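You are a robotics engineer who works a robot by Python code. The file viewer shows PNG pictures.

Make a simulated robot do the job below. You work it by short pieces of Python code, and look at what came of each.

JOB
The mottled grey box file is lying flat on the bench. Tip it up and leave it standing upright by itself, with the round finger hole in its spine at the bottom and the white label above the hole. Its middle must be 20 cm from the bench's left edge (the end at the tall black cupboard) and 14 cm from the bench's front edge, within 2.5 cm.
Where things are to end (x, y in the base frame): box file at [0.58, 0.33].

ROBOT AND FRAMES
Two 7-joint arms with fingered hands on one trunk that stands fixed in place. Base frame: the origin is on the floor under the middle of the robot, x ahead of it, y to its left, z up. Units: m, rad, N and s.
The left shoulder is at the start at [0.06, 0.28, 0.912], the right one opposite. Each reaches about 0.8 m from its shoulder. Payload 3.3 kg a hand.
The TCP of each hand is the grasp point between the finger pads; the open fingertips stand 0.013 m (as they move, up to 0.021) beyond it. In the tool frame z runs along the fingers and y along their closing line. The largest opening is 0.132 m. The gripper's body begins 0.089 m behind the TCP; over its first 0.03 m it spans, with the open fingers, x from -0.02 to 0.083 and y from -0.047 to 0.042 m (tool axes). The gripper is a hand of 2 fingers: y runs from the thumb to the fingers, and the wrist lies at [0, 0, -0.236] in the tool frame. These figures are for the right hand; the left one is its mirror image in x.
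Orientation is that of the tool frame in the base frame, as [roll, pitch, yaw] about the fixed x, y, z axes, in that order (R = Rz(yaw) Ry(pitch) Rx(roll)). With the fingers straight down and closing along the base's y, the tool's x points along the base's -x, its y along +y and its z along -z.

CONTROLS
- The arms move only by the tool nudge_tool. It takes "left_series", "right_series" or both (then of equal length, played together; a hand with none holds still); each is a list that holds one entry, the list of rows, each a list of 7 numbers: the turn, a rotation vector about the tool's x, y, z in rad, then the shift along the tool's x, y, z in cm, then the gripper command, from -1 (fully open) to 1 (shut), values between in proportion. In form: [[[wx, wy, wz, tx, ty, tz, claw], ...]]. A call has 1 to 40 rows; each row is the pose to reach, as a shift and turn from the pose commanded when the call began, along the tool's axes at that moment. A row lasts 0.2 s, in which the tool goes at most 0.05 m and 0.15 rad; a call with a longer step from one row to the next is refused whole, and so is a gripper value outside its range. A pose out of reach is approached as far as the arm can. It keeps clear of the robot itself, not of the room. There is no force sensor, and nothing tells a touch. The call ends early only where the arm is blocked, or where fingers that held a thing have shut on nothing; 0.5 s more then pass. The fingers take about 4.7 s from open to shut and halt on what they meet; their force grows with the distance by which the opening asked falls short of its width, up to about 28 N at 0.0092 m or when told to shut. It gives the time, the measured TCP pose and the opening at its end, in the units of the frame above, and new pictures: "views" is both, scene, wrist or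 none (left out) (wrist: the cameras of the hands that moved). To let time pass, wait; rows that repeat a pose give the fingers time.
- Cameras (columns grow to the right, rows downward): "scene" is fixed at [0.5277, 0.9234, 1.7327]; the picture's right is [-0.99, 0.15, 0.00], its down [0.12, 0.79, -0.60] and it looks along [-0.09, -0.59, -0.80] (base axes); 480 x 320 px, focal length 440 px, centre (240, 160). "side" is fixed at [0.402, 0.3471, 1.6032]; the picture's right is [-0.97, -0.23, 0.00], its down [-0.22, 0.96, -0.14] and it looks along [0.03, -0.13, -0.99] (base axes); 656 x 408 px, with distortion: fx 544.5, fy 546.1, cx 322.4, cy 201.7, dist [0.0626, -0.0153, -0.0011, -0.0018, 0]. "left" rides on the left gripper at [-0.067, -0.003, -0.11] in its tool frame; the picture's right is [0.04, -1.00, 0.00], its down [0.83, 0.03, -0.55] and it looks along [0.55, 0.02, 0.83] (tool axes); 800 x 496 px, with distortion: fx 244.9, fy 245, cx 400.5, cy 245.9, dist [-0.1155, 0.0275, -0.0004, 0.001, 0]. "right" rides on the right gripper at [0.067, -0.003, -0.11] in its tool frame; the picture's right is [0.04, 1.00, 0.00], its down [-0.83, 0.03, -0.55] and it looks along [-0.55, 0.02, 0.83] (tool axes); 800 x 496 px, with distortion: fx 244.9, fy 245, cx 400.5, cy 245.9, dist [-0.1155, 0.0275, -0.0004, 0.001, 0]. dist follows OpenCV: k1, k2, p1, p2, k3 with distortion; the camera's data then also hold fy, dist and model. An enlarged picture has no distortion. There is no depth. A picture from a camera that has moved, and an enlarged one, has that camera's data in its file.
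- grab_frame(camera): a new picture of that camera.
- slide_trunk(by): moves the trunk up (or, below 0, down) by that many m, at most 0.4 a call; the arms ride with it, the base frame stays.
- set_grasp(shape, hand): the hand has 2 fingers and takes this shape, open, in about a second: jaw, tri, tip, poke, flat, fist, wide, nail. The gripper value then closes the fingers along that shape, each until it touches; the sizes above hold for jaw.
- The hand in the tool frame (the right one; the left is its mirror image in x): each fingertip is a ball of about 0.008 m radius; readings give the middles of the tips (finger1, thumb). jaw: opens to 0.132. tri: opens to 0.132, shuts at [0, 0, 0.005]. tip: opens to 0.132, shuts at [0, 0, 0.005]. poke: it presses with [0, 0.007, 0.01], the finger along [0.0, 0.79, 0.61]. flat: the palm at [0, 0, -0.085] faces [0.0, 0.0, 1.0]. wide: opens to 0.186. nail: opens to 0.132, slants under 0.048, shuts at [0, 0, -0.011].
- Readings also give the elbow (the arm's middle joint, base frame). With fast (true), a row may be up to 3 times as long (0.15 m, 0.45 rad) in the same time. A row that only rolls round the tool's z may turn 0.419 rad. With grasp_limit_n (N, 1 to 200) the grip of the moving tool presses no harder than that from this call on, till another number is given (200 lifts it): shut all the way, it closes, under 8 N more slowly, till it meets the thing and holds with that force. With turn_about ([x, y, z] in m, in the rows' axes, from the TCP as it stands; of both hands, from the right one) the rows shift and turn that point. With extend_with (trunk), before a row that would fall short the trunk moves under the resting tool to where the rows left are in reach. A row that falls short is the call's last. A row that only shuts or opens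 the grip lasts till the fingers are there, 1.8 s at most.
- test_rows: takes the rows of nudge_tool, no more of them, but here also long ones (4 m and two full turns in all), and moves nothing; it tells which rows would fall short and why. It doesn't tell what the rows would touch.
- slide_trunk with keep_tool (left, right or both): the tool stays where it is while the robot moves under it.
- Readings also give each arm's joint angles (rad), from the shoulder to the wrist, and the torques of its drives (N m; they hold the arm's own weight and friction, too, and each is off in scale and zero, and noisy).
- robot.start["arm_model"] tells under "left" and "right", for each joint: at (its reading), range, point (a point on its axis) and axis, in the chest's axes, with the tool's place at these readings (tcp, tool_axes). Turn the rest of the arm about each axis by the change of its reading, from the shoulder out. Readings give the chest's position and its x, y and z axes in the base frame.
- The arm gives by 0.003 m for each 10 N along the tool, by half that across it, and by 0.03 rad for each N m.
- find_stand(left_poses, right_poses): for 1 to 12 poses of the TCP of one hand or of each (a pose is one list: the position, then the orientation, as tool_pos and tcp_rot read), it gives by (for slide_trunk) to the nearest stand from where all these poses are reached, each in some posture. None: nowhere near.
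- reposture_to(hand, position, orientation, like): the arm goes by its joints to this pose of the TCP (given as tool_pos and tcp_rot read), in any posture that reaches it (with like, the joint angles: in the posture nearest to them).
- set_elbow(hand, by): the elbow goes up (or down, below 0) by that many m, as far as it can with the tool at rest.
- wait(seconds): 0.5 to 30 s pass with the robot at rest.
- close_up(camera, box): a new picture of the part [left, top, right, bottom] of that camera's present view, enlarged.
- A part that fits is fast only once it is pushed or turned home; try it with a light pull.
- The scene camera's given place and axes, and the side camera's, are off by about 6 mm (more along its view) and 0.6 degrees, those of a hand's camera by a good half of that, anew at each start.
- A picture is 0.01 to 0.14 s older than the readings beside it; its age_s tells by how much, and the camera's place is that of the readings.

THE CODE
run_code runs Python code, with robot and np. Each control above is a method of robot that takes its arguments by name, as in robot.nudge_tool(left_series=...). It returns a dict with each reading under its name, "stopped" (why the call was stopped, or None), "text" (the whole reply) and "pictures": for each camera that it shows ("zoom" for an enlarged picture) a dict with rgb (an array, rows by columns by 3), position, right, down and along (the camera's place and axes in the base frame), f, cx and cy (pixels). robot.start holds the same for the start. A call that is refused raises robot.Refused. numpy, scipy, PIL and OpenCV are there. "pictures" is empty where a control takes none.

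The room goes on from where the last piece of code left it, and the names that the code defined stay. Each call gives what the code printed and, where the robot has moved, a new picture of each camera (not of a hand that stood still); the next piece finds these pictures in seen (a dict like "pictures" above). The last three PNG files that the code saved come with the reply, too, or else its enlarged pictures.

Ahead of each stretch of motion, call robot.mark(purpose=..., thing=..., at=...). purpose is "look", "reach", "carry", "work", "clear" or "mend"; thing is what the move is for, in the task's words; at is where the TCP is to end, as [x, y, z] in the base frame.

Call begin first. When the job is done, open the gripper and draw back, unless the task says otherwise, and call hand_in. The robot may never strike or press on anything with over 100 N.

Request:
begin()

```text
The code runs in /workdir/runs/start0.
time_s: 0.0
left_tool_pos: [0.2196, 0.2681, 0.8919]
left_tcp_rot: [-3.14, -0.001, -3.142]
left_finger_gap: 0.1318
left_shape: jaw
left_fingertips: [[0.0002, 0.0734, 0.0051], [-0.0003, -0.0752, 0.0049]]
left_joint angles: [0.311, 2.492, 0.902, 2.339, -1.056, 1.241, -1.571]
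left_joint torques: [2.78, 3.12, 1.18, -4.38, 0.03, -0.08, 0.03]
left_elbow: [0.0472, 0.4396, 1.1585]
right_tool_pos: [0.2805, 0.0408, 0.9623]
right_tcp_rot: [3.141, -0.002, 3.141]
right_finger_gap: 0.132
right_shape: jaw
right_fingertips: [[-0.0004, 0.0741, 0.0056], [0.0002, -0.0738, 0.0047]]
right_joint angles: [2.724, -0.307, -2.007, 0.939, 1.372, 2.007, -2.25]
right_joint torques: [10.17, 8.42, 1.97, -2.8, -0.03, 0.1, -0.01]
right_elbow: [0.2255, -0.1688, 1.1277]
trunk travel left (down, up): [-0.197, 0.564]
chest position: [0.0439, 0.0005, 0.9157]
chest axes: [[0.9809, -0.0003, -0.1943], [0.0, 1.0, -0.0017], [0.1943, 0.0016, 0.9809]]
at 0 s; pictures: scene, right, left, side
```

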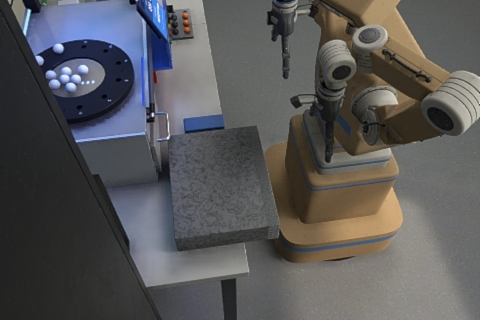

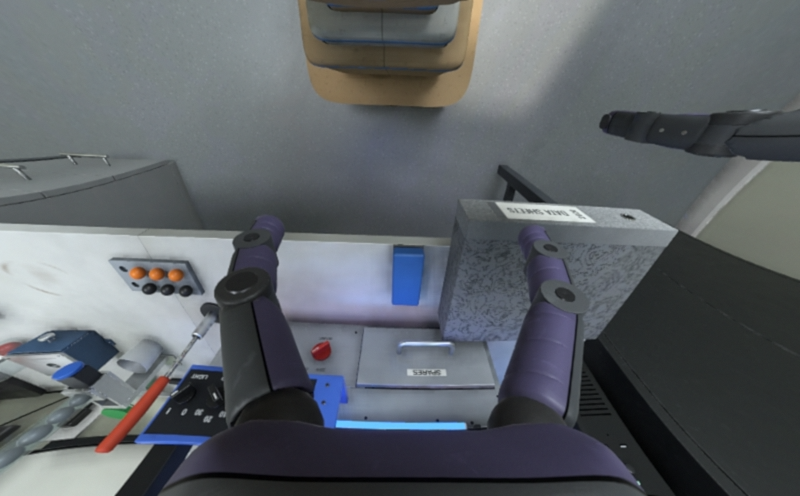

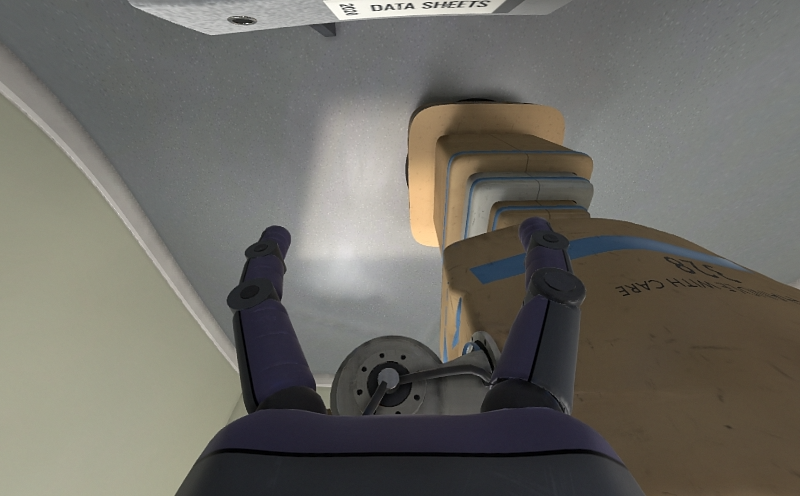

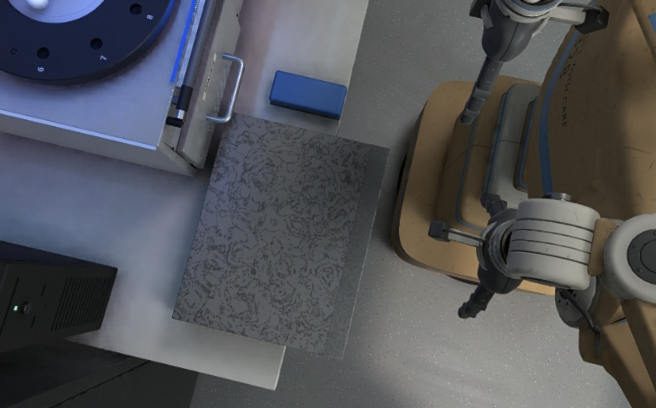

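```python
import numpy as np, cv2, json
from PIL import Image
S=robot.start
print(S.keys())
for k,v in S['pictures'].items():
    print(k,{a:(b if a!='rgb' else b.shape) for a,b in v.items()})
print(json.dumps(S['arm_model'],default=lambda o:np.array(o).tolist()))
for k,v in S['pictures'].items():
    im=Image.fromarray(v['rgb']); im.resize((im.width*2,im.height*2),Image.LANCZOS).save(f's_{k}.png')
```

```text
dict_keys(['stopped', 'text', 'time_s', 'left_tool_pos', 'left_tcp_rot', 'left_finger_gap', 'left_shape', 'left_fingertips', 'left_joint angles', 'left_joint torques', 'left_elbow', 'right_tool_pos', 'right_tcp_rot', 'right_finger_gap', 'right_shape', 'right_fingertips', 'right_joint angles', 'right_joint torques', 'right_elbow', 'trunk travel left (down, up)', 'chest position', 'chest axes', 'pictures', 'arm_model'])
scene {'position': array([0.5277, 0.9234, 1.7327]), 'right': array([-0.989 ,  0.1476,  0.    ]), 'down': array([ 0.1182,  0.792 , -0.599 ]), 'along': array([-0.0884, -0.5925, -0.8007]), 'f': 439.6, 'cx': 240.0, 'cy': 160.0, 'age_s': 0.089, 'rgb': (320, 480, 3)}
right {'position': array([0.2126, 0.0379, 1.0709]), 'right': array([-0.041 ,  0.9992,  0.0012]), 'down': array([0.8342, 0.0335, 0.5505]), 'along': array([ 0.5499,  0.0236, -0.8349]), 'f': 244.9, 'cx': 400.5, 'cy': 245.9, 'fy': 245.0, 'dist': array([-0.1155,  0.0275, -0.0004,  0.001 ,  0.    ]), 'model': 'radial', 'age_s': 0.025, 'rgb': (496, 800, 3)}
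left {'position': array([0.2875, 0.267 , 1.0026]), 'right': array([-0.0404, -0.9992,  0.0017]), 'down': array([-0.8325,  0.0346,  0.5529]), 'along': array([-0.5525,  0.0209, -0.8333]), 'f': 244.9, 'cx': 400.5, 'cy': 245.9, 'fy': 245.0, 'dist': array([-0.1155,  0.0275, -0.0004,  0.001 ,  0.    ]), 'model': 'radial', 'age_s': 0.054, 'rgb': (496, 800, 3)}
side {'position': array([0.402 , 0.3471, 1.6032]), 'right': array([-0.9742, -0.2255,  0.    ]), 'down': array([-0.2233,  0.965 , -0.1377]), 'along': array([ 0.0311, -0.1342, -0.9905]), 'f': 544.5, 'cx': 322.4, 'cy': 201.7, 'fy': 546.1, 'dist': array([ 0.0626, -0.0153, -0.0011, -0.0018,  0.    ]), 'model': 'radial', 'age_s': 0.054, 'rgb': (408, 656, 3)}
{"left": {"at": [0.31067, 2.49216, 0.90216, 2.33961, -1.05558, 1.24128, -1.57149], "range": [[-1.15192, 2.96706], [-0.40143, 2.56563], [-2.56563, 2.56563], [0.03491, 2.51327], [-1.46608, 1.46608], [-2.00713, 2.00713], [-3.00197, 3.00197]], "point": [[0.017, 0.2126, 0.0009], [0.017, 0.2787, 0.001], [-0.0045, 0.3314, 0.0673], [-0.0421, 0.4367, 0.24], [0.0586, 0.2645, 0.255], [0.1288, 0.2646, 0.2457], [0.1396, 0.2647, 0.1918]], "axis": [[0.0003, -1.0, -0.0016], [0.9512, -0.0002, 0.3086], [0.246, -0.6034, -0.7586], [0.8619, 0.4942, -0.1135], [-0.1314, 0.0014, -0.9913], [-0.0014, 1.0, 0.0016], [-0.1965, -0.0019, 0.9805]], "slides": [false, false, false, false, false, false, false], "tcp": [0.1752, 0.265, 0.014], "tool_axes": [[-0.9805, -0.0004, -0.1965], [-0.0007, 1.0, 0.0018], [0.1965, 0.0019, -0.9805]]}, "right": {"at": [2.72446, -0.30631, -2.00748, 0.93916, 1.37218, 2.00643, -2.24938], "range": [[-1.15192, 2.96706], [-0.40143, 2.56563], [-2.56563, 2.56563], [0.03491, 2.51327], [-1.46608, 1.46608], [-2.00713, 2.00713], [-3.00197, 3.00197]], "point": [[0.0171, -0.2157, 0.0002],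 [0.0172, -0.2817, 0.0001], [0.0507, -0.2555, 0.0764], [0.1367, -0.1698, 0.2425], [0.2299, -0.0041, 0.3047], [0.1751, 0.036, 0.3244], [0.1858, 0.0362, 0.2705]], "axis": [[0.0003, -1.0, -0.0016], [0.9155, 0.001, -0.4023], [0.3835, 0.3002, 0.8734], [-0.881, 0.4025, 0.2485], [0.146, -0.2684, 0.9522], [-0.6149, -0.7786, -0.1252], [0.1947, 0.004, -0.9809]], "slides": [false, false, false, false, false, false, false], "tcp": [0.2211, 0.037, 0.0926], "tool_axes": [[-0.9809, -0.0003, -0.1947], [-0.001, 1.0, 0.0038], [0.1947, 0.004, -0.9809]]}}
at 0 s; pictures: s_right.png, s_left.png, s_side.png
```

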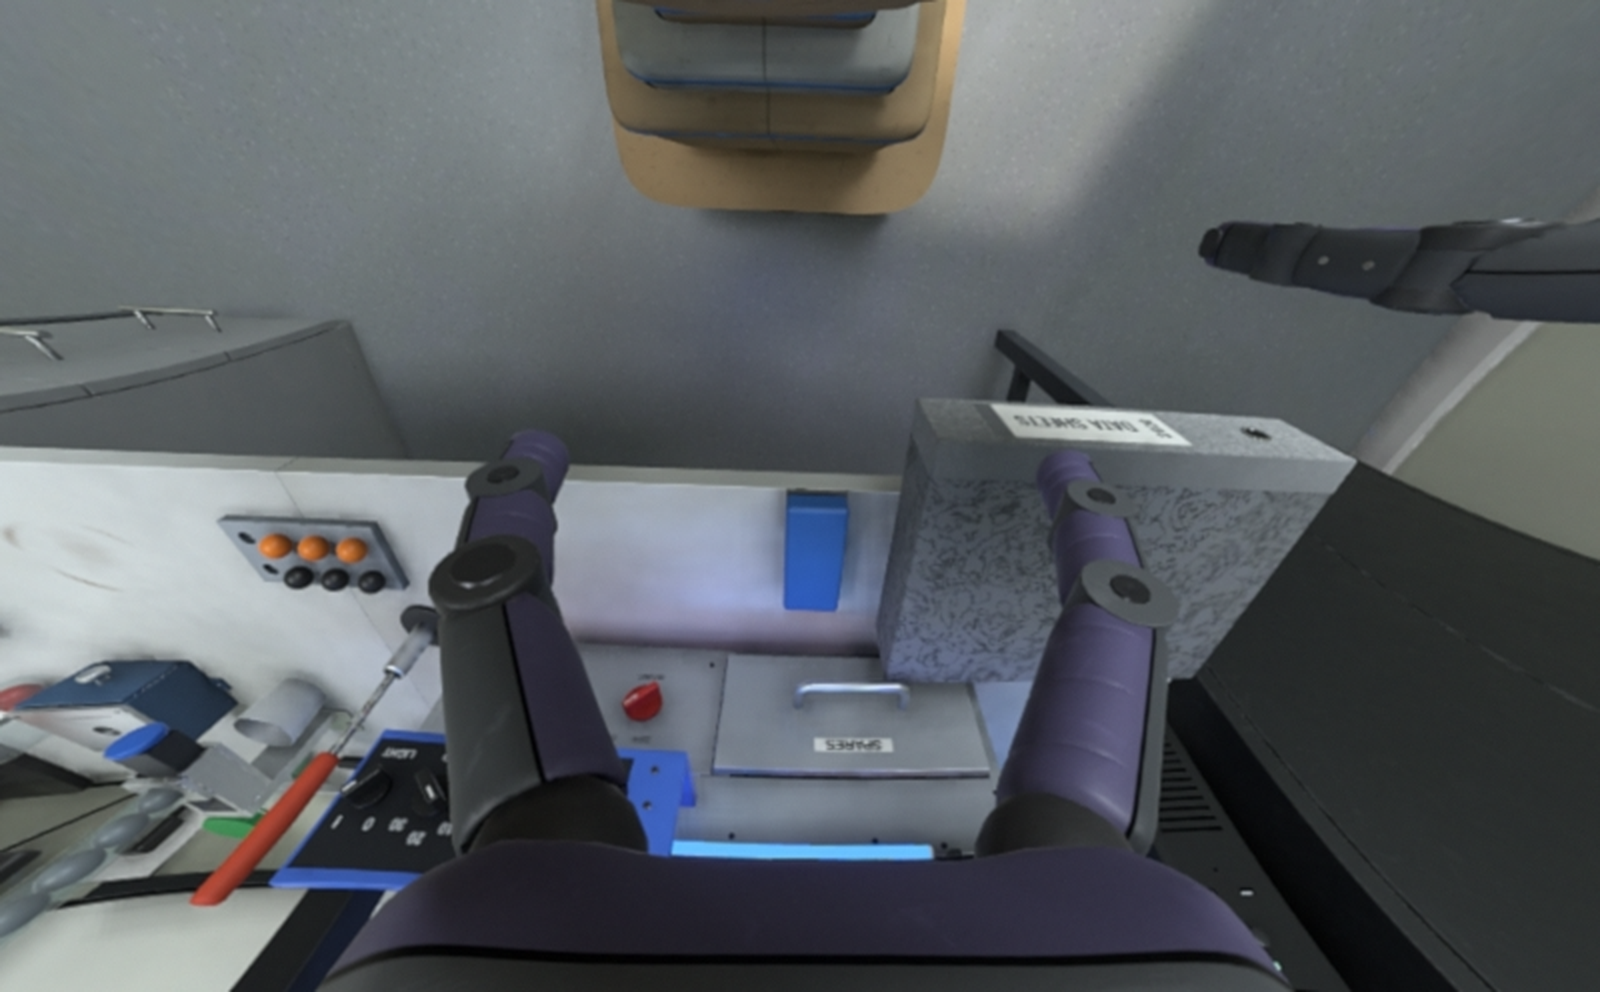

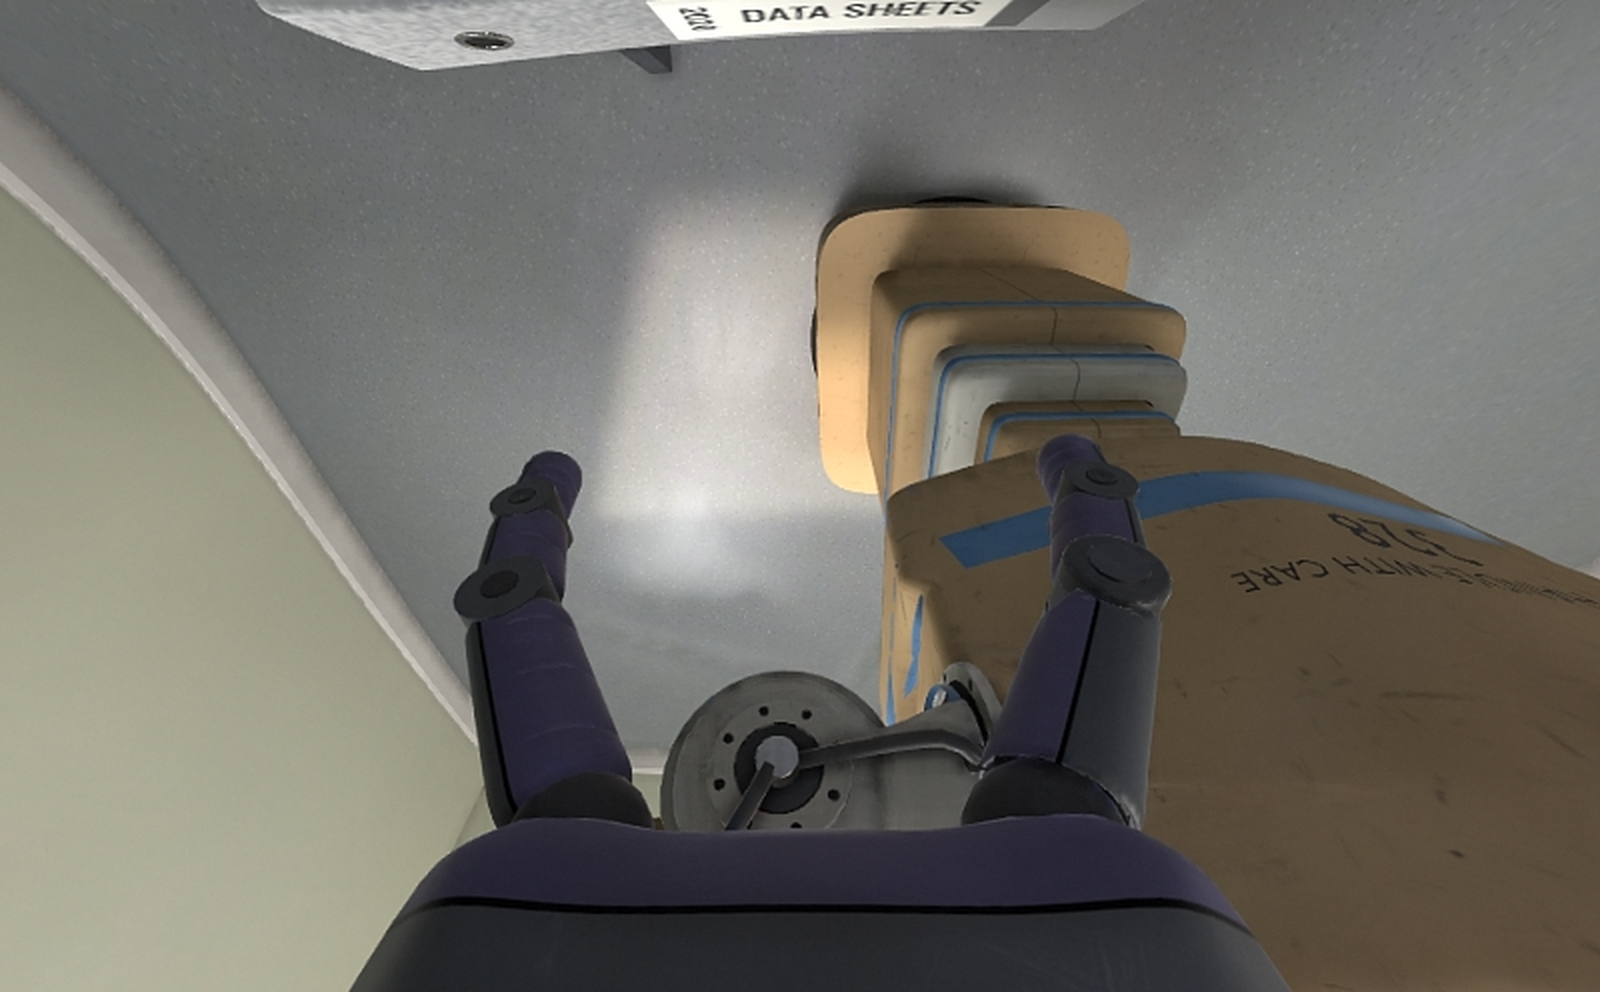

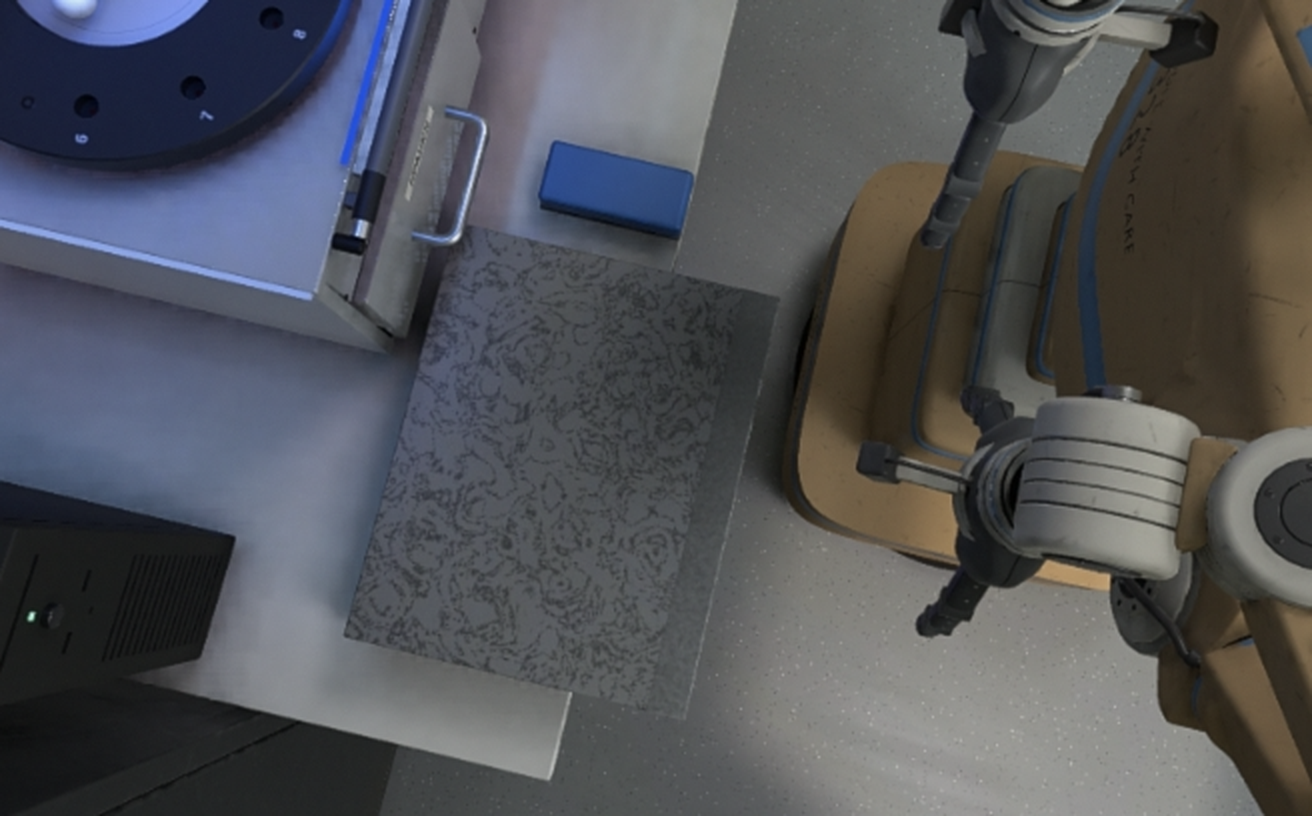

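```python
Z={}
Z['scene']=robot.close_up(camera='scene',box=[100,100,340,300])['pictures']['zoom']
Z['side']=robot.close_up(camera='side',box=[100,60,440,400])['pictures']['zoom']
Z['right']=robot.close_up(camera='right',box=[380,170,700,380])['pictures']['zoom']
for k,v in Z.items():
    print(k,{a:(b if a!='rgb' else b.shape) for a,b in v.items()})
    Image.fromarray(v['rgb']).save(f'z_{k}.png')
```

```text
scene {'position': array([0.5277, 0.9234, 1.7327]), 'right': array([-0.989 ,  0.1476,  0.    ]), 'down': array([ 0.1182,  0.792 , -0.599 ]), 'along': array([-0.0884, -0.5925, -0.8007]), 'f': 703.4, 'cx': 272.0, 'cy': 96.0, 'age_s': 0.089, 'rgb': (320, 480, 3)}
side {'position': array([0.402 , 0.3471, 1.6032]), 'right': array([-0.9742, -0.2255,  0.    ]), 'down': array([-0.2233,  0.965 , -0.1377]), 'along': array([ 0.0311, -0.1342, -0.9905]), 'f': 665.6, 'cx': 390.5, 'cy': 171.6, 'age_s': 0.054, 'rgb': (412, 656, 3)}
right {'position': array([0.2126, 0.0379, 1.0709]), 'right': array([-0.041 ,  0.9992,  0.0012]), 'down': array([0.8342, 0.0335, 0.5505]), 'along': array([ 0.5499,  0.0236, -0.8349]), 'f': 513.4, 'cx': 66.9, 'cy': 179.9, 'age_s': 0.025, 'rgb': (499, 800, 3)}
at 0 s; pictures: z_scene.png, z_side.png, z_right.png
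```

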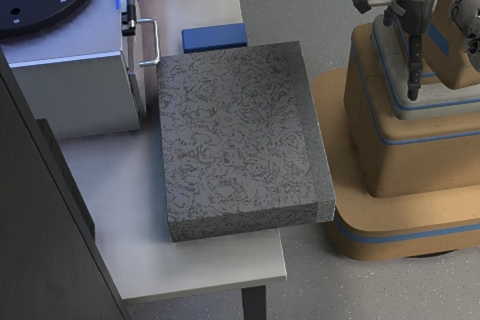

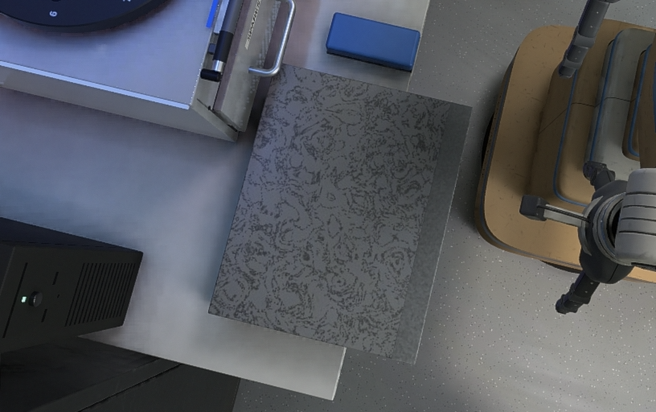

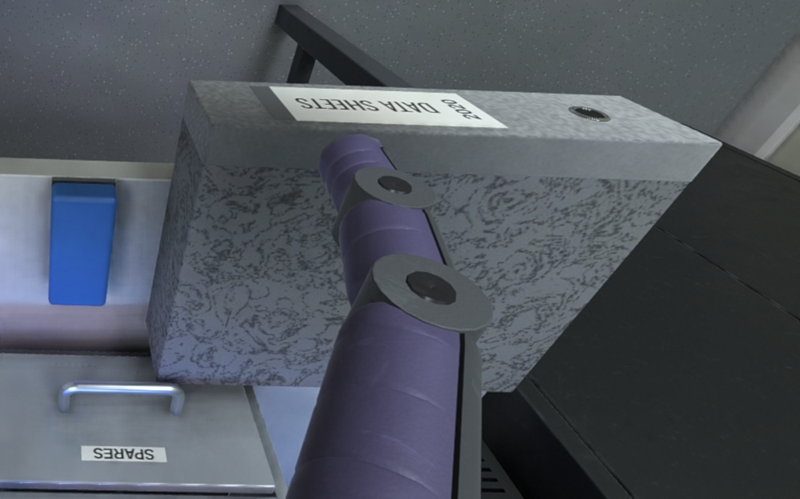

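View /workdir/runs/start0/s_scene.png

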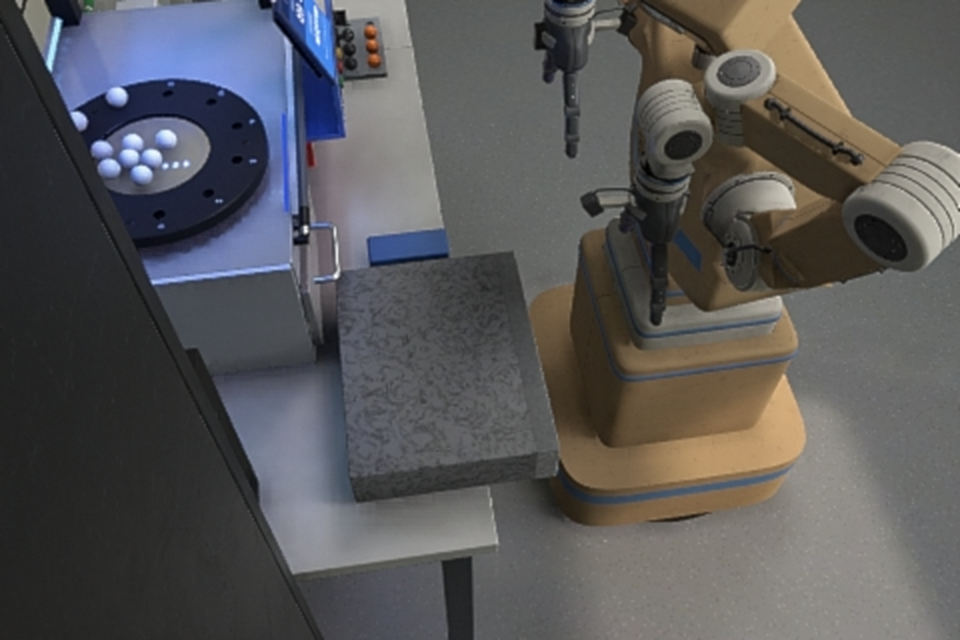

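```python
from scipy.spatial.transform import Rotation as Rot
def Kof(c): return np.array([[c['f'],0,c['cx']],[0,c.get('fy',c['f']),c['cy']],[0,0,1.]])
def ray(c,u,v):
    d=np.array(c.get('dist',np.zeros(5)),float)
    p=cv2.undistortPointsIter(np.array([[[u,v]]],float),Kof(c),d,None,None,(cv2.TERM_CRITERIA_COUNT|cv2.TERM_CRITERIA_EPS,200,1e-10))[0,0]
    r=p[0]*np.array(c['right'])+p[1]*np.array(c['down'])+np.array(c['along'])
    return np.array(c['position']),r/np.linalg.norm(r)
def proj(c,P):
    P=np.atleast_2d(np.array(P,float))-np.array(c['position'])
    M=np.array([c['right'],c['down'],c['along']])
    Q=P@M.T
    d=np.array(c.get('dist',np.zeros(5)),float)
    return cv2.projectPoints(Q,np.zeros(3),np.zeros(3),Kof(c),d)[0][:,0]
def tri(obs):
    A=np.zeros((3,3));b=np.zeros(3);rs=[]
    for c,u,v in obs:
        o,r=ray(c,u,v);M=np.eye(3)-np.outer(r,r);A+=M;b+=M@o;rs.append((o,M))
    P=np.linalg.solve(A,b)
    return P.round(4),[round(float(np.linalg.norm(M@(P-o))),4) for o,M in rs]
def onz(c,u,v,z):
    o,r=ray(c,u,v);return (o+r*(z-o[2])/r[2]).round(4)
P=S['pictures']
sc,sd,rt,lf=P['scene'],P['side'],P['right'],P['left']
print('spine top right',tri([(sc,256.5,126),(sd,389.5,148.5),(Z['right'],217,135)]))
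print('spine top left',tri([(sc,279,224.5),(sd,342.5,359.5),(Z['right'],721,144)]))
print('far top left',tri([(sc,175.5,238.5),(sd,172,317.5),(Z['right'],513,392)]))
print('far top right',tri([(sc,169,135),(sd,233,112.5),(Z['right'],158,381)]))
print('spine bottom left',tri([(sc,278,238),(Z['right'],619,96),(lf,211,35)]))
print('spine bottom right',tri([(Z['right'],190,81),(lf,549,14.5)]))
print('bench corner',tri([(sc,248.5,271.5),(sd,275.5,389.5)]))
print('hole',tri([(Z['right'],590,113),(lf,242,20.5)]))
```

```text
spine top right (array([0.3542, 0.1331, 0.8062]), [0.0097, 0.0087, 0.0022])
spine top left (array([0.3534, 0.4448, 0.8007]), [0.0104, 0.0091, 0.0045])
far top left (array([0.602 , 0.4451, 0.8011]), [0.0081, 0.0055, 0.0042])
far top right (array([0.5968, 0.131 , 0.8018]), [0.012, 0.0087, 0.0038])
spine bottom left (array([0.3513, 0.4394, 0.7292]), [0.0075, 0.003, 0.0049])
spine bottom right (array([0.3485, 0.1317, 0.7284]), [0.0021, 0.0021])
bench corner (array([0.4404, 0.5228, 0.7476]), [0.0073, 0.0073])
hole (array([0.346 , 0.3871, 0.7663]), [0.001, 0.001])
at 0 s; pictures: none, as the robot has not moved
```

```python
from PIL import ImageDraw
def zoomat(cam,u,v,h=25):
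    W,H=P[cam]['rgb'].shape[1],P[cam]['rgb'].shape[0]
    w=h*W/H
    l=min(max(u-w,0),W-2*w);t=min(max(v-h,0),H-2*h)
    return robot.close_up(camera=cam,box=[int(l),int(t),int(l+2*w),int(t+2*h)])['pictures']['zoom']
def tile(cam,pts,name,half=80,sc_=2,h=35,base=None):
    base=base or P[cam]
    ims=[];info=[]
    for (u,v) in pts:
        z=zoomat(cam,u,v,h)
        o,r=ray(base,u,v); q=proj(z,o+r)[0]
        x0,y0=int(round(q[0]))-half,int(round(q[1]))-half
        im=Image.fromarray(z['rgb']).crop((x0,y0,x0+2*half,y0+2*half)).resize((2*half*sc_,2*half*sc_),Image.BICUBIC)
        a=np.array(im).astype(float); m=a.sum(2)>0
        lo,hi=np.percentile(a[m],[0.5,99.5]); im=Image.fromarray(np.clip((a-lo)/(hi-lo)*255,0,255).astype(np.uint8))
        d=ImageDraw.Draw(im)
        for g in range(0,2*half*sc_,40):
            d.line([(g,0),(g,5)],fill='yellow');d.line([(0,g),(5,g)],fill='yellow')
        ims.append(im);info.append((z,x0,y0))
    n=len(ims);cols=min(n,4);rows=(n+cols-1)//cols;s=2*half*sc_
    M=Image.new('RGB',(cols*s,rows*s))
    for i,im in enumerate(ims):M.paste(im,((i%cols)*s,(i//cols)*s))
    M.save(name)
    def get(X,Y):
        i=int(Y//s)*cols+int(X//s);z,x0,y0=info[i]
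        return (z,x0+(X%s+0.5)/sc_-0.5,y0+(Y%s+0.5)/sc_-0.5)
    return get
g_sc=tile('scene',[(256.5,126),(279,224.5),(175.5,238.5),(169,135),(278,238),(178,251),(248.5,271.5),(286,77),(328,160),(184,119),(223,115),(158,180)],'t_sc.png',h=30)
g_sd=tile('side',[(389.5,148.5),(342.5,359.5),(172,317.5),(233,112.5),(275.5,389.5),(466,120),(464,313),(277,71),(346,86),(195,175),(117,268),(99,329)],'t_sd.png',h=36)
g_rt=tile('right',[(458,199),(469,222),(640,210),(678,231),(445,339),(597,338),(394,250),(423,251)],'t_rt.png',h=45)
```

```text
at 0 s; pictures: t_sc.png, t_sd.png, t_rt.png
```

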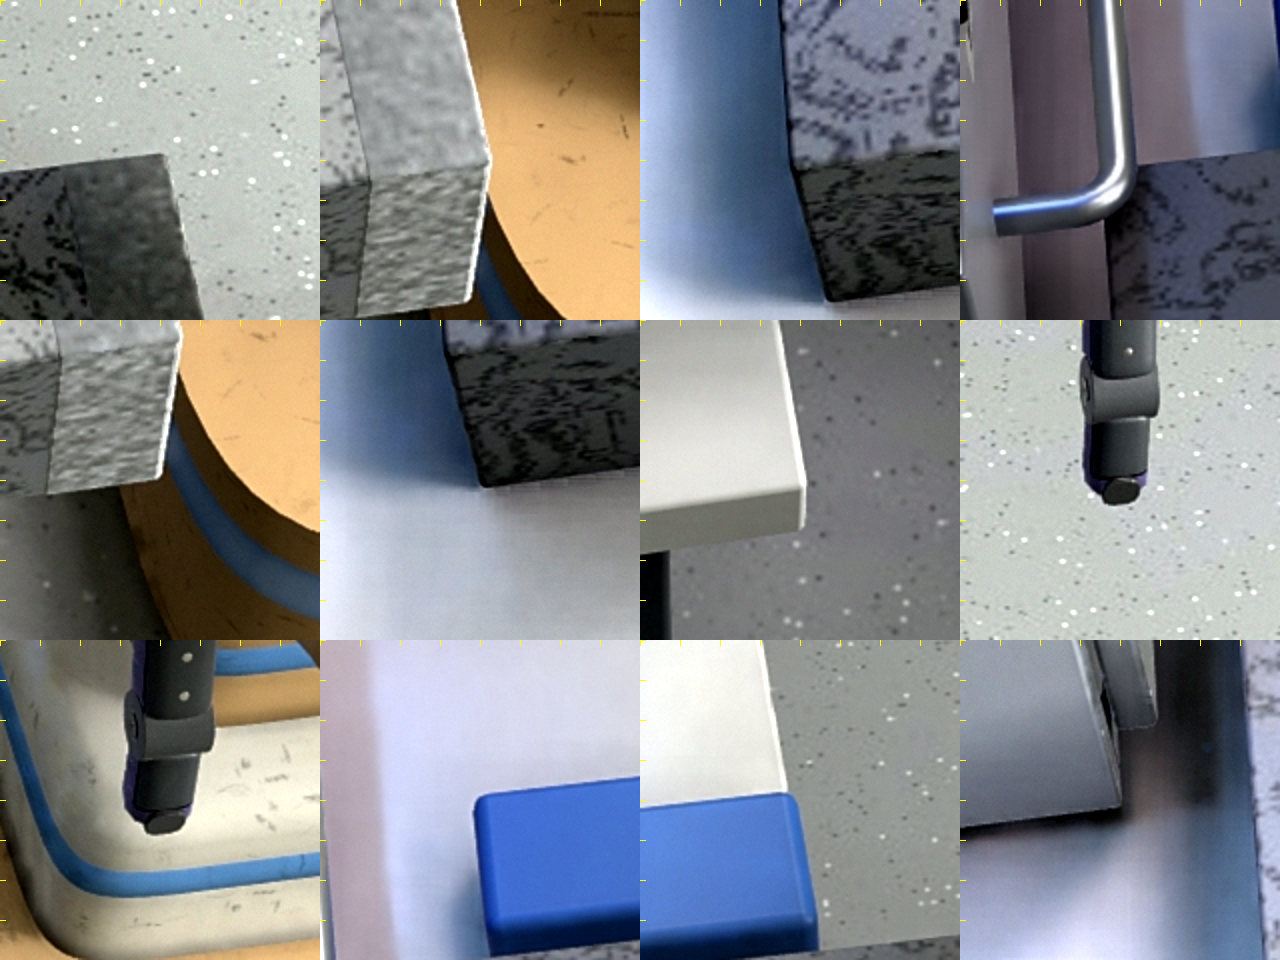

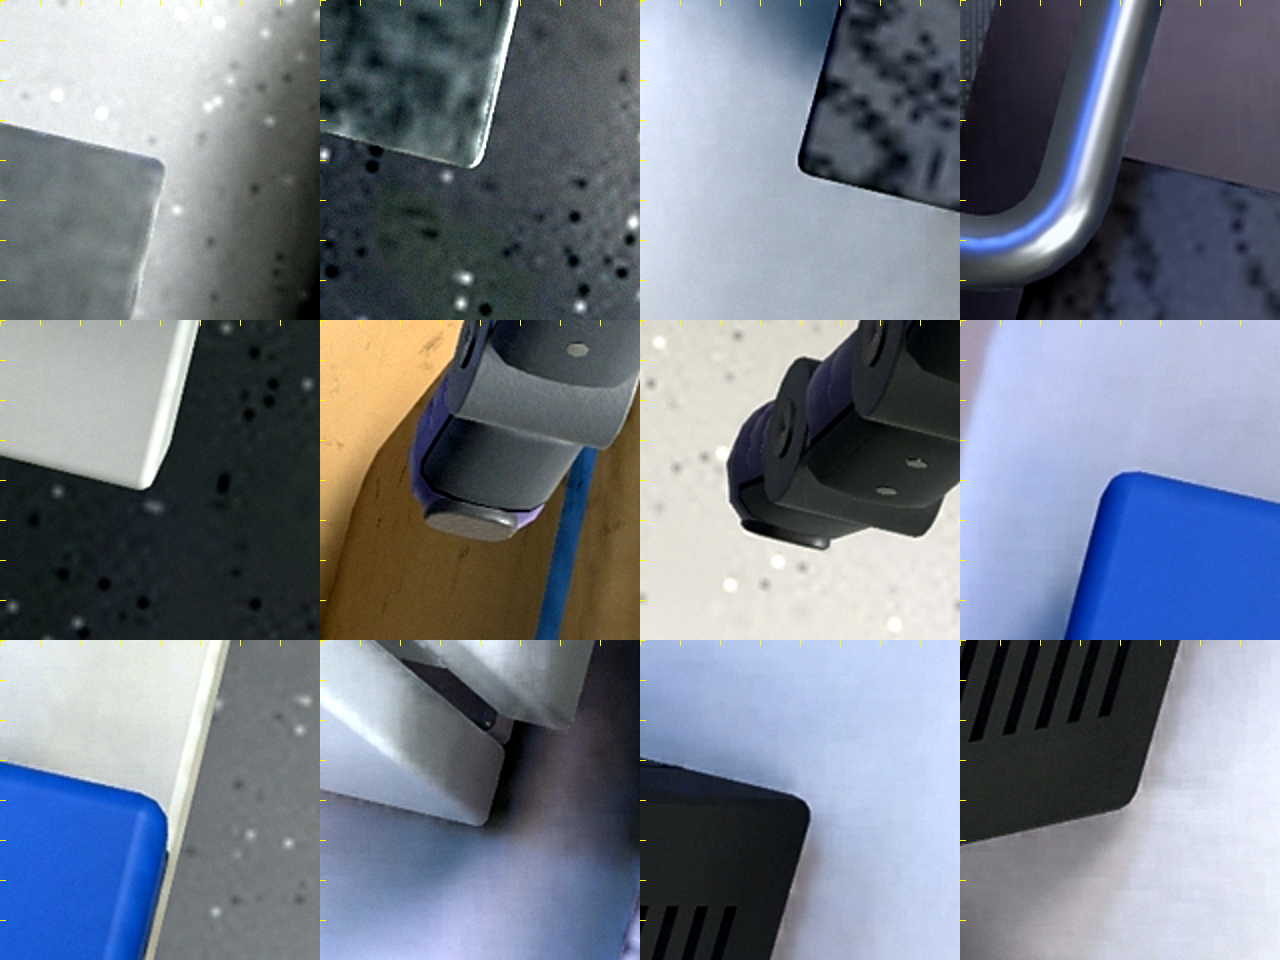

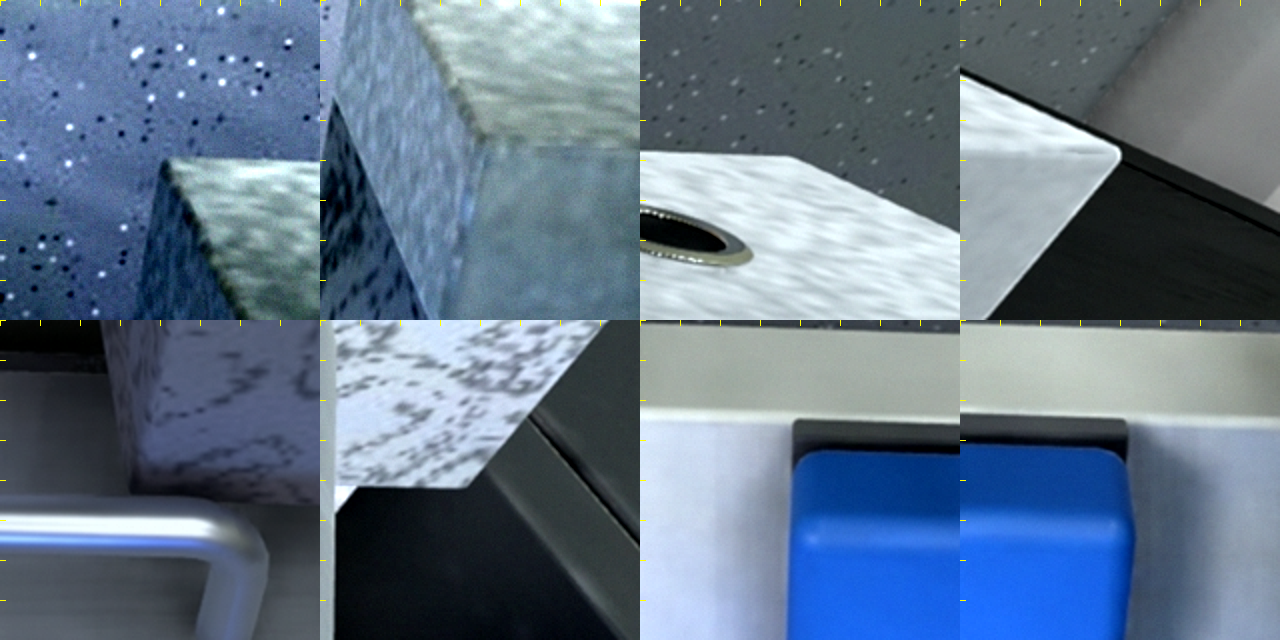

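```python
g_lf=tile('left',[(211,35),(549,14.5),(242,20.5),(133,6)],'t_lf.png',h=45)
z1=robot.close_up(camera='right',box=[480,200,800,496])['pictures']['zoom']
a=z1['rgb'].astype(float)/255; Image.fromarray((a**0.5*255).astype(np.uint8)).save('z1.png')
a=sd['rgb'].astype(float)/255; Image.fromarray((a**0.5*255).astype(np.uint8)).resize((1312,816),Image.LANCZOS).save('z2.png')
```

```text
at 0 s; pictures: t_lf.png, z1.png, z2.png
```

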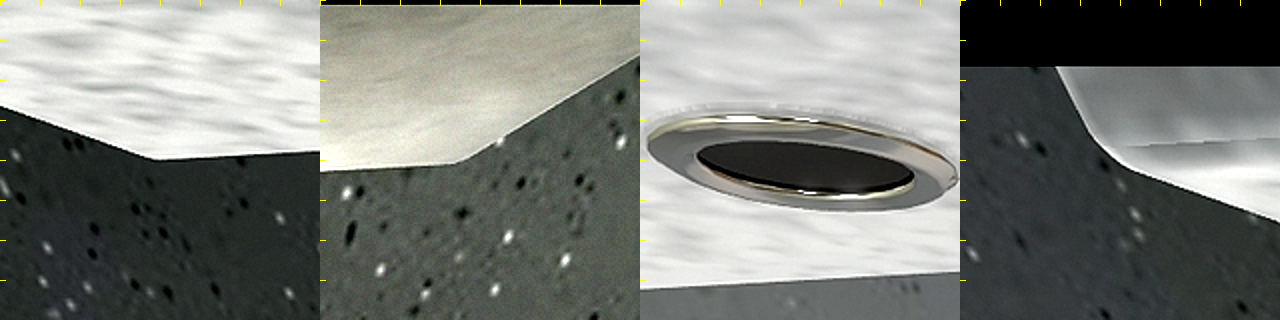

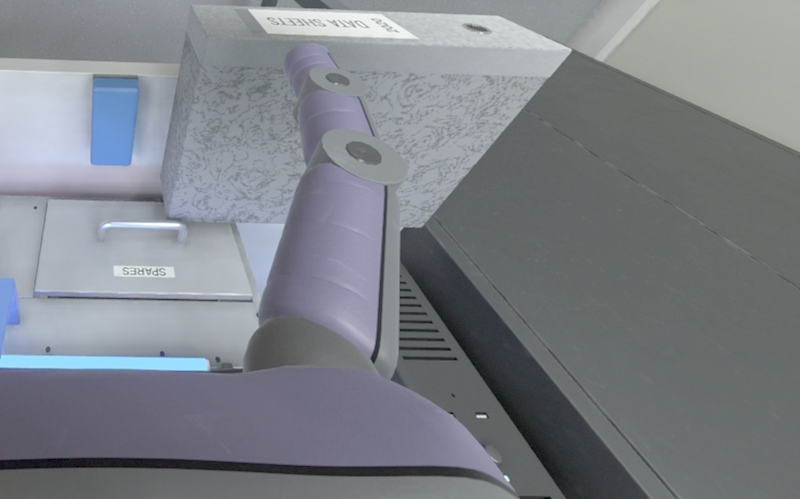

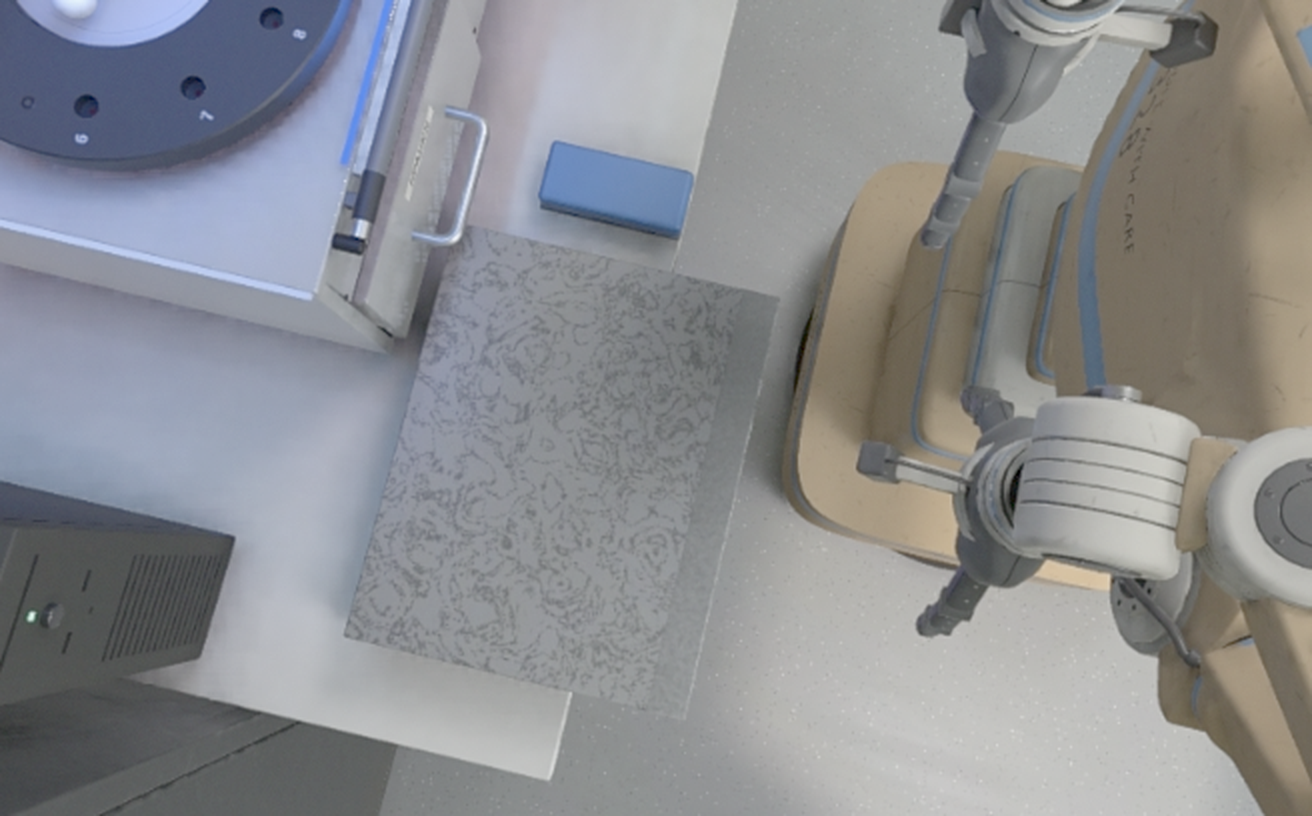

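```python
from scipy.optimize import least_squares
def Rm(rpy): return Rot.from_euler('xyz',rpy).as_matrix()
# corner codes (depth 0 spine/1 far, 0 right/1 left, 0 bottom/1 top)
obs=[('scene',(0,0,1),g_sc(166,153)),('scene',(0,1,1),g_sc(491,163)),('scene',(1,1,1),g_sc(792,171)),('scene',(0,1,0),g_sc(162,479)),('scene',(1,1,0),g_sc(481,489)),
('side',(0,0,1),g_sd(168,160)),('side',(0,1,1),g_sd(482,170)),('side',(1,1,1),g_sd(796,171)),
('right',(0,0,0),g_rt(163,157)),('right',(0,0,1),g_rt(483,143)),('right',(0,1,0),g_rt(792,156)),('right',(0,1,1),g_rt(1126,152)),('right',(1,0,1),g_rt(133,494)),('right',(1,1,1),g_rt(469,489)),
('left',(0,1,0),g_lf(155,161)),('left',(0,0,0),g_lf(460,163)),('left',(0,1,1),g_lf(1103,162)),
('scene','bench',g_sc(805,488)),('side','bench',g_sd(152,492)),
('scene','mach',g_sc(1122,807)),('side','mach',g_sd(486,828)),
('scene','blue1',g_sc(474,794)),('side','blue1',g_sd(1110,468)),
('scene','blue2',g_sc(795,792)),('side','blue2',g_sd(160,797)),('right','blue2',g_rt(792,535)),
('scene','rf',g_sc(1117,480)),('side','rf',g_sd(480,492)),('scene','lf',g_sc(160,810)),('side','lf',g_sd(785,495)),
]
edge=[('right',g_rt(660,416)),('right',g_rt(1260,419)),('scene',g_sc(764,650)),('side',g_sd(218,650))]
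cams=['scene','side','right','left']
known={'rf':np.array(S['right_tool_pos'])+Rm(S['right_tcp_rot'])@np.array(S['right_fingertips'][0]),'lf':np.array(S['left_tool_pos'])+Rm(S['left_tcp_rot'])@np.array(S['left_fingertips'][0])}
def corr(x,name,o,r):
    i=cams.index(name);c=x[18+6*i:24+6*i]
    return o+c[:3],Rot.from_rotvec(c[3:]).apply(r)
def res(x):
    x0,y0,z0,yaw,D,H,T=x[:7];R=Rm([0,0,yaw]);out=[]
    pts={'bench':np.array([x[7],x[8],z0]),'mach':x[9:12],'blue1':x[12:15],'blue2':x[15:18],**known}
    for n,k,ob in obs:
        o,r=corr(x,n,*ray(*ob))
        Pt=pts[k] if isinstance(k,str) else np.array([x0,y0,z0])+R@(np.array(k)*[D,H,T])
        s=0.003 if k in known else (0.002 if isinstance(k,str) and k!='bench' else 0.001)
        out+=list(np.cross(r,Pt-o)/s)
    for n,ob in edge:
        o,r=corr(x,n,*ray(*ob));p=o+r*(z0-o[2])/r[2];out.append((p[0]-x[7])/0.002)
    for i,n in enumerate(cams):
        c=x[18+6*i:24+6*i];k=1 if i<2 else 0.55
        out+=list(c[:3]/(0.005*k))+list(c[3:]/(0.008*k))
    return np.array(out)
x0=np.r_[0.35,0.13,0.73,0,0.25,0.31,0.075,0.44,0.53,0.63,0.2,0.73,0.55,0.05,0.76,0.44,0.05,0.76,np.zeros(24)]
f=least_squares(res,x0);X=f.x
np.set_printoptions(suppress=True,precision=4,linewidth=150)
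sdv=np.sqrt(np.diag(np.linalg.inv(f.jac.T@f.jac)))
print(X[:18],sdv[:18]);print(X[18:].reshape(4,6));print(f.cost,np.abs(f.fun).max())
def cray(n,c,u,v): return corr(X,n,*ray(c,u,v))
def conz(n,c,u,v,z):
    o,r=cray(n,c,u,v);return o+r*(z-o[2])/r[2]
def ctri(ob):
    A=np.zeros((3,3));b=np.zeros(3);rs=[]
    for n,c,u,v in ob:
        o,r=cray(n,c,u,v);M=np.eye(3)-np.outer(r,r);A+=M;b+=M@o;rs.append((o,M))
    Q=np.linalg.solve(A,b);return Q,[round(float(np.linalg.norm(M@(Q-o))),4) for o,M in rs]
zb=X[2]
print('pc',conz('side',*g_sd(812,800),zb),conz('side',*g_sd(1133,806),zb))
print('machine top corner',ctri([('side',sd,157,148),('scene',sc,145,134)]))
print('handle',ctri([('side',*g_sd(1060,240)),('scene',*g_sc(1110,195))]))
print('door corner',ctri([('side',*g_sd(572,728)),('scene',*g_sc(1155,725))]))
```

```text
[0.3509 0.1283 0.7222 0.0005 0.2523 0.3173 0.0711 0.4377 0.5229 0.6421 0.2311 0.7305 0.5558 0.033  0.7514 0.4392 0.0323 0.751 ] [0.0014 0.0017 0.0027 0.0024 0.0013 0.0015 0.001  0.0016 0.0019 0.0027 0.0031 0.0062 0.0024 0.0046 0.0071 0.002  0.0025 0.0039]
[[-0.0027  0.0015  0.0007  0.0079  0.0027 -0.0033]
 [ 0.0018 -0.0045 -0.0042 -0.0036 -0.0022  0.0066]
 [-0.0013 -0.0026 -0.     -0.0029  0.0002 -0.0019]
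 [ 0.0019 -0.0009  0.0029 -0.0005 -0.0017 -0.    ]]
6.788766119509094 1.058176093000428
pc [0.724  0.3986 0.7222] [0.7233 0.4953 0.7222]
machine top corner (array([0.6435, 0.2319, 0.9307]), [0.0002, 0.0002])
handle (array([0.6006, 0.1424, 0.7983]), [0.0009, 0.0009])
door corner (array([0.6308, 0.2163, 0.7438]), [0.0001, 0.0001])
at 0 s; pictures: none, as the robot has not moved
```

```python
zr=robot.close_up(camera='right',box=[380,310,500,385])['pictures']['zoom']
zs=robot.close_up(camera='side',box=[160,40,310,135])['pictures']['zoom']
zc=robot.close_up(camera='scene',box=[125,98,215,158])['pictures']['zoom']
for n,z in (('a',zr),('b',zs),('c',zc)): Image.fromarray(z['rgb']).save(f'h_{n}.png')
Rfin=np.array([[0,0,-1],[0,1,0],[1,0,0]],float).T
Rgr=Rm([np.pi/2,0,0])@Rfin
def rpy(R): return list(Rot.from_matrix(R).as_euler('xyz'))
import warnings;warnings.simplefilter('ignore')
print(Rgr,rpy(Rgr),rpy(Rfin))
poses=[[0.32,0.285,0.758]+rpy(Rgr),[0.41,0.285,0.758]+rpy(Rgr),[0.39,0.355,0.86]+rpy(Rm([np.pi/4,0,0])@Rfin),[0.513,0.328,0.885]+rpy(Rfin),[0.40,0.328,0.885]+rpy(Rfin)]
print(robot.find_stand(left_poses=poses)['text'])
for p in poses: print(robot.find_stand(left_poses=[p])['text'])
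```

```text
[[ 0.  0.  1.]
 [ 1.  0.  0.]
 [-0.  1.  0.]] [np.float64(1.5707963267948966), np.float64(2.220446049250313e-16), np.float64(1.5707963267948966)] [np.float64(-0.0), np.float64(1.5707963267948966), np.float64(0.0)]
by: 0.2
by: 0.1
by: 0.1
by: 0.2
by: 0.1
by: 0.2
at 0 s; pictures: scene, side, h_a.png, h_b.png, h_c.png
```

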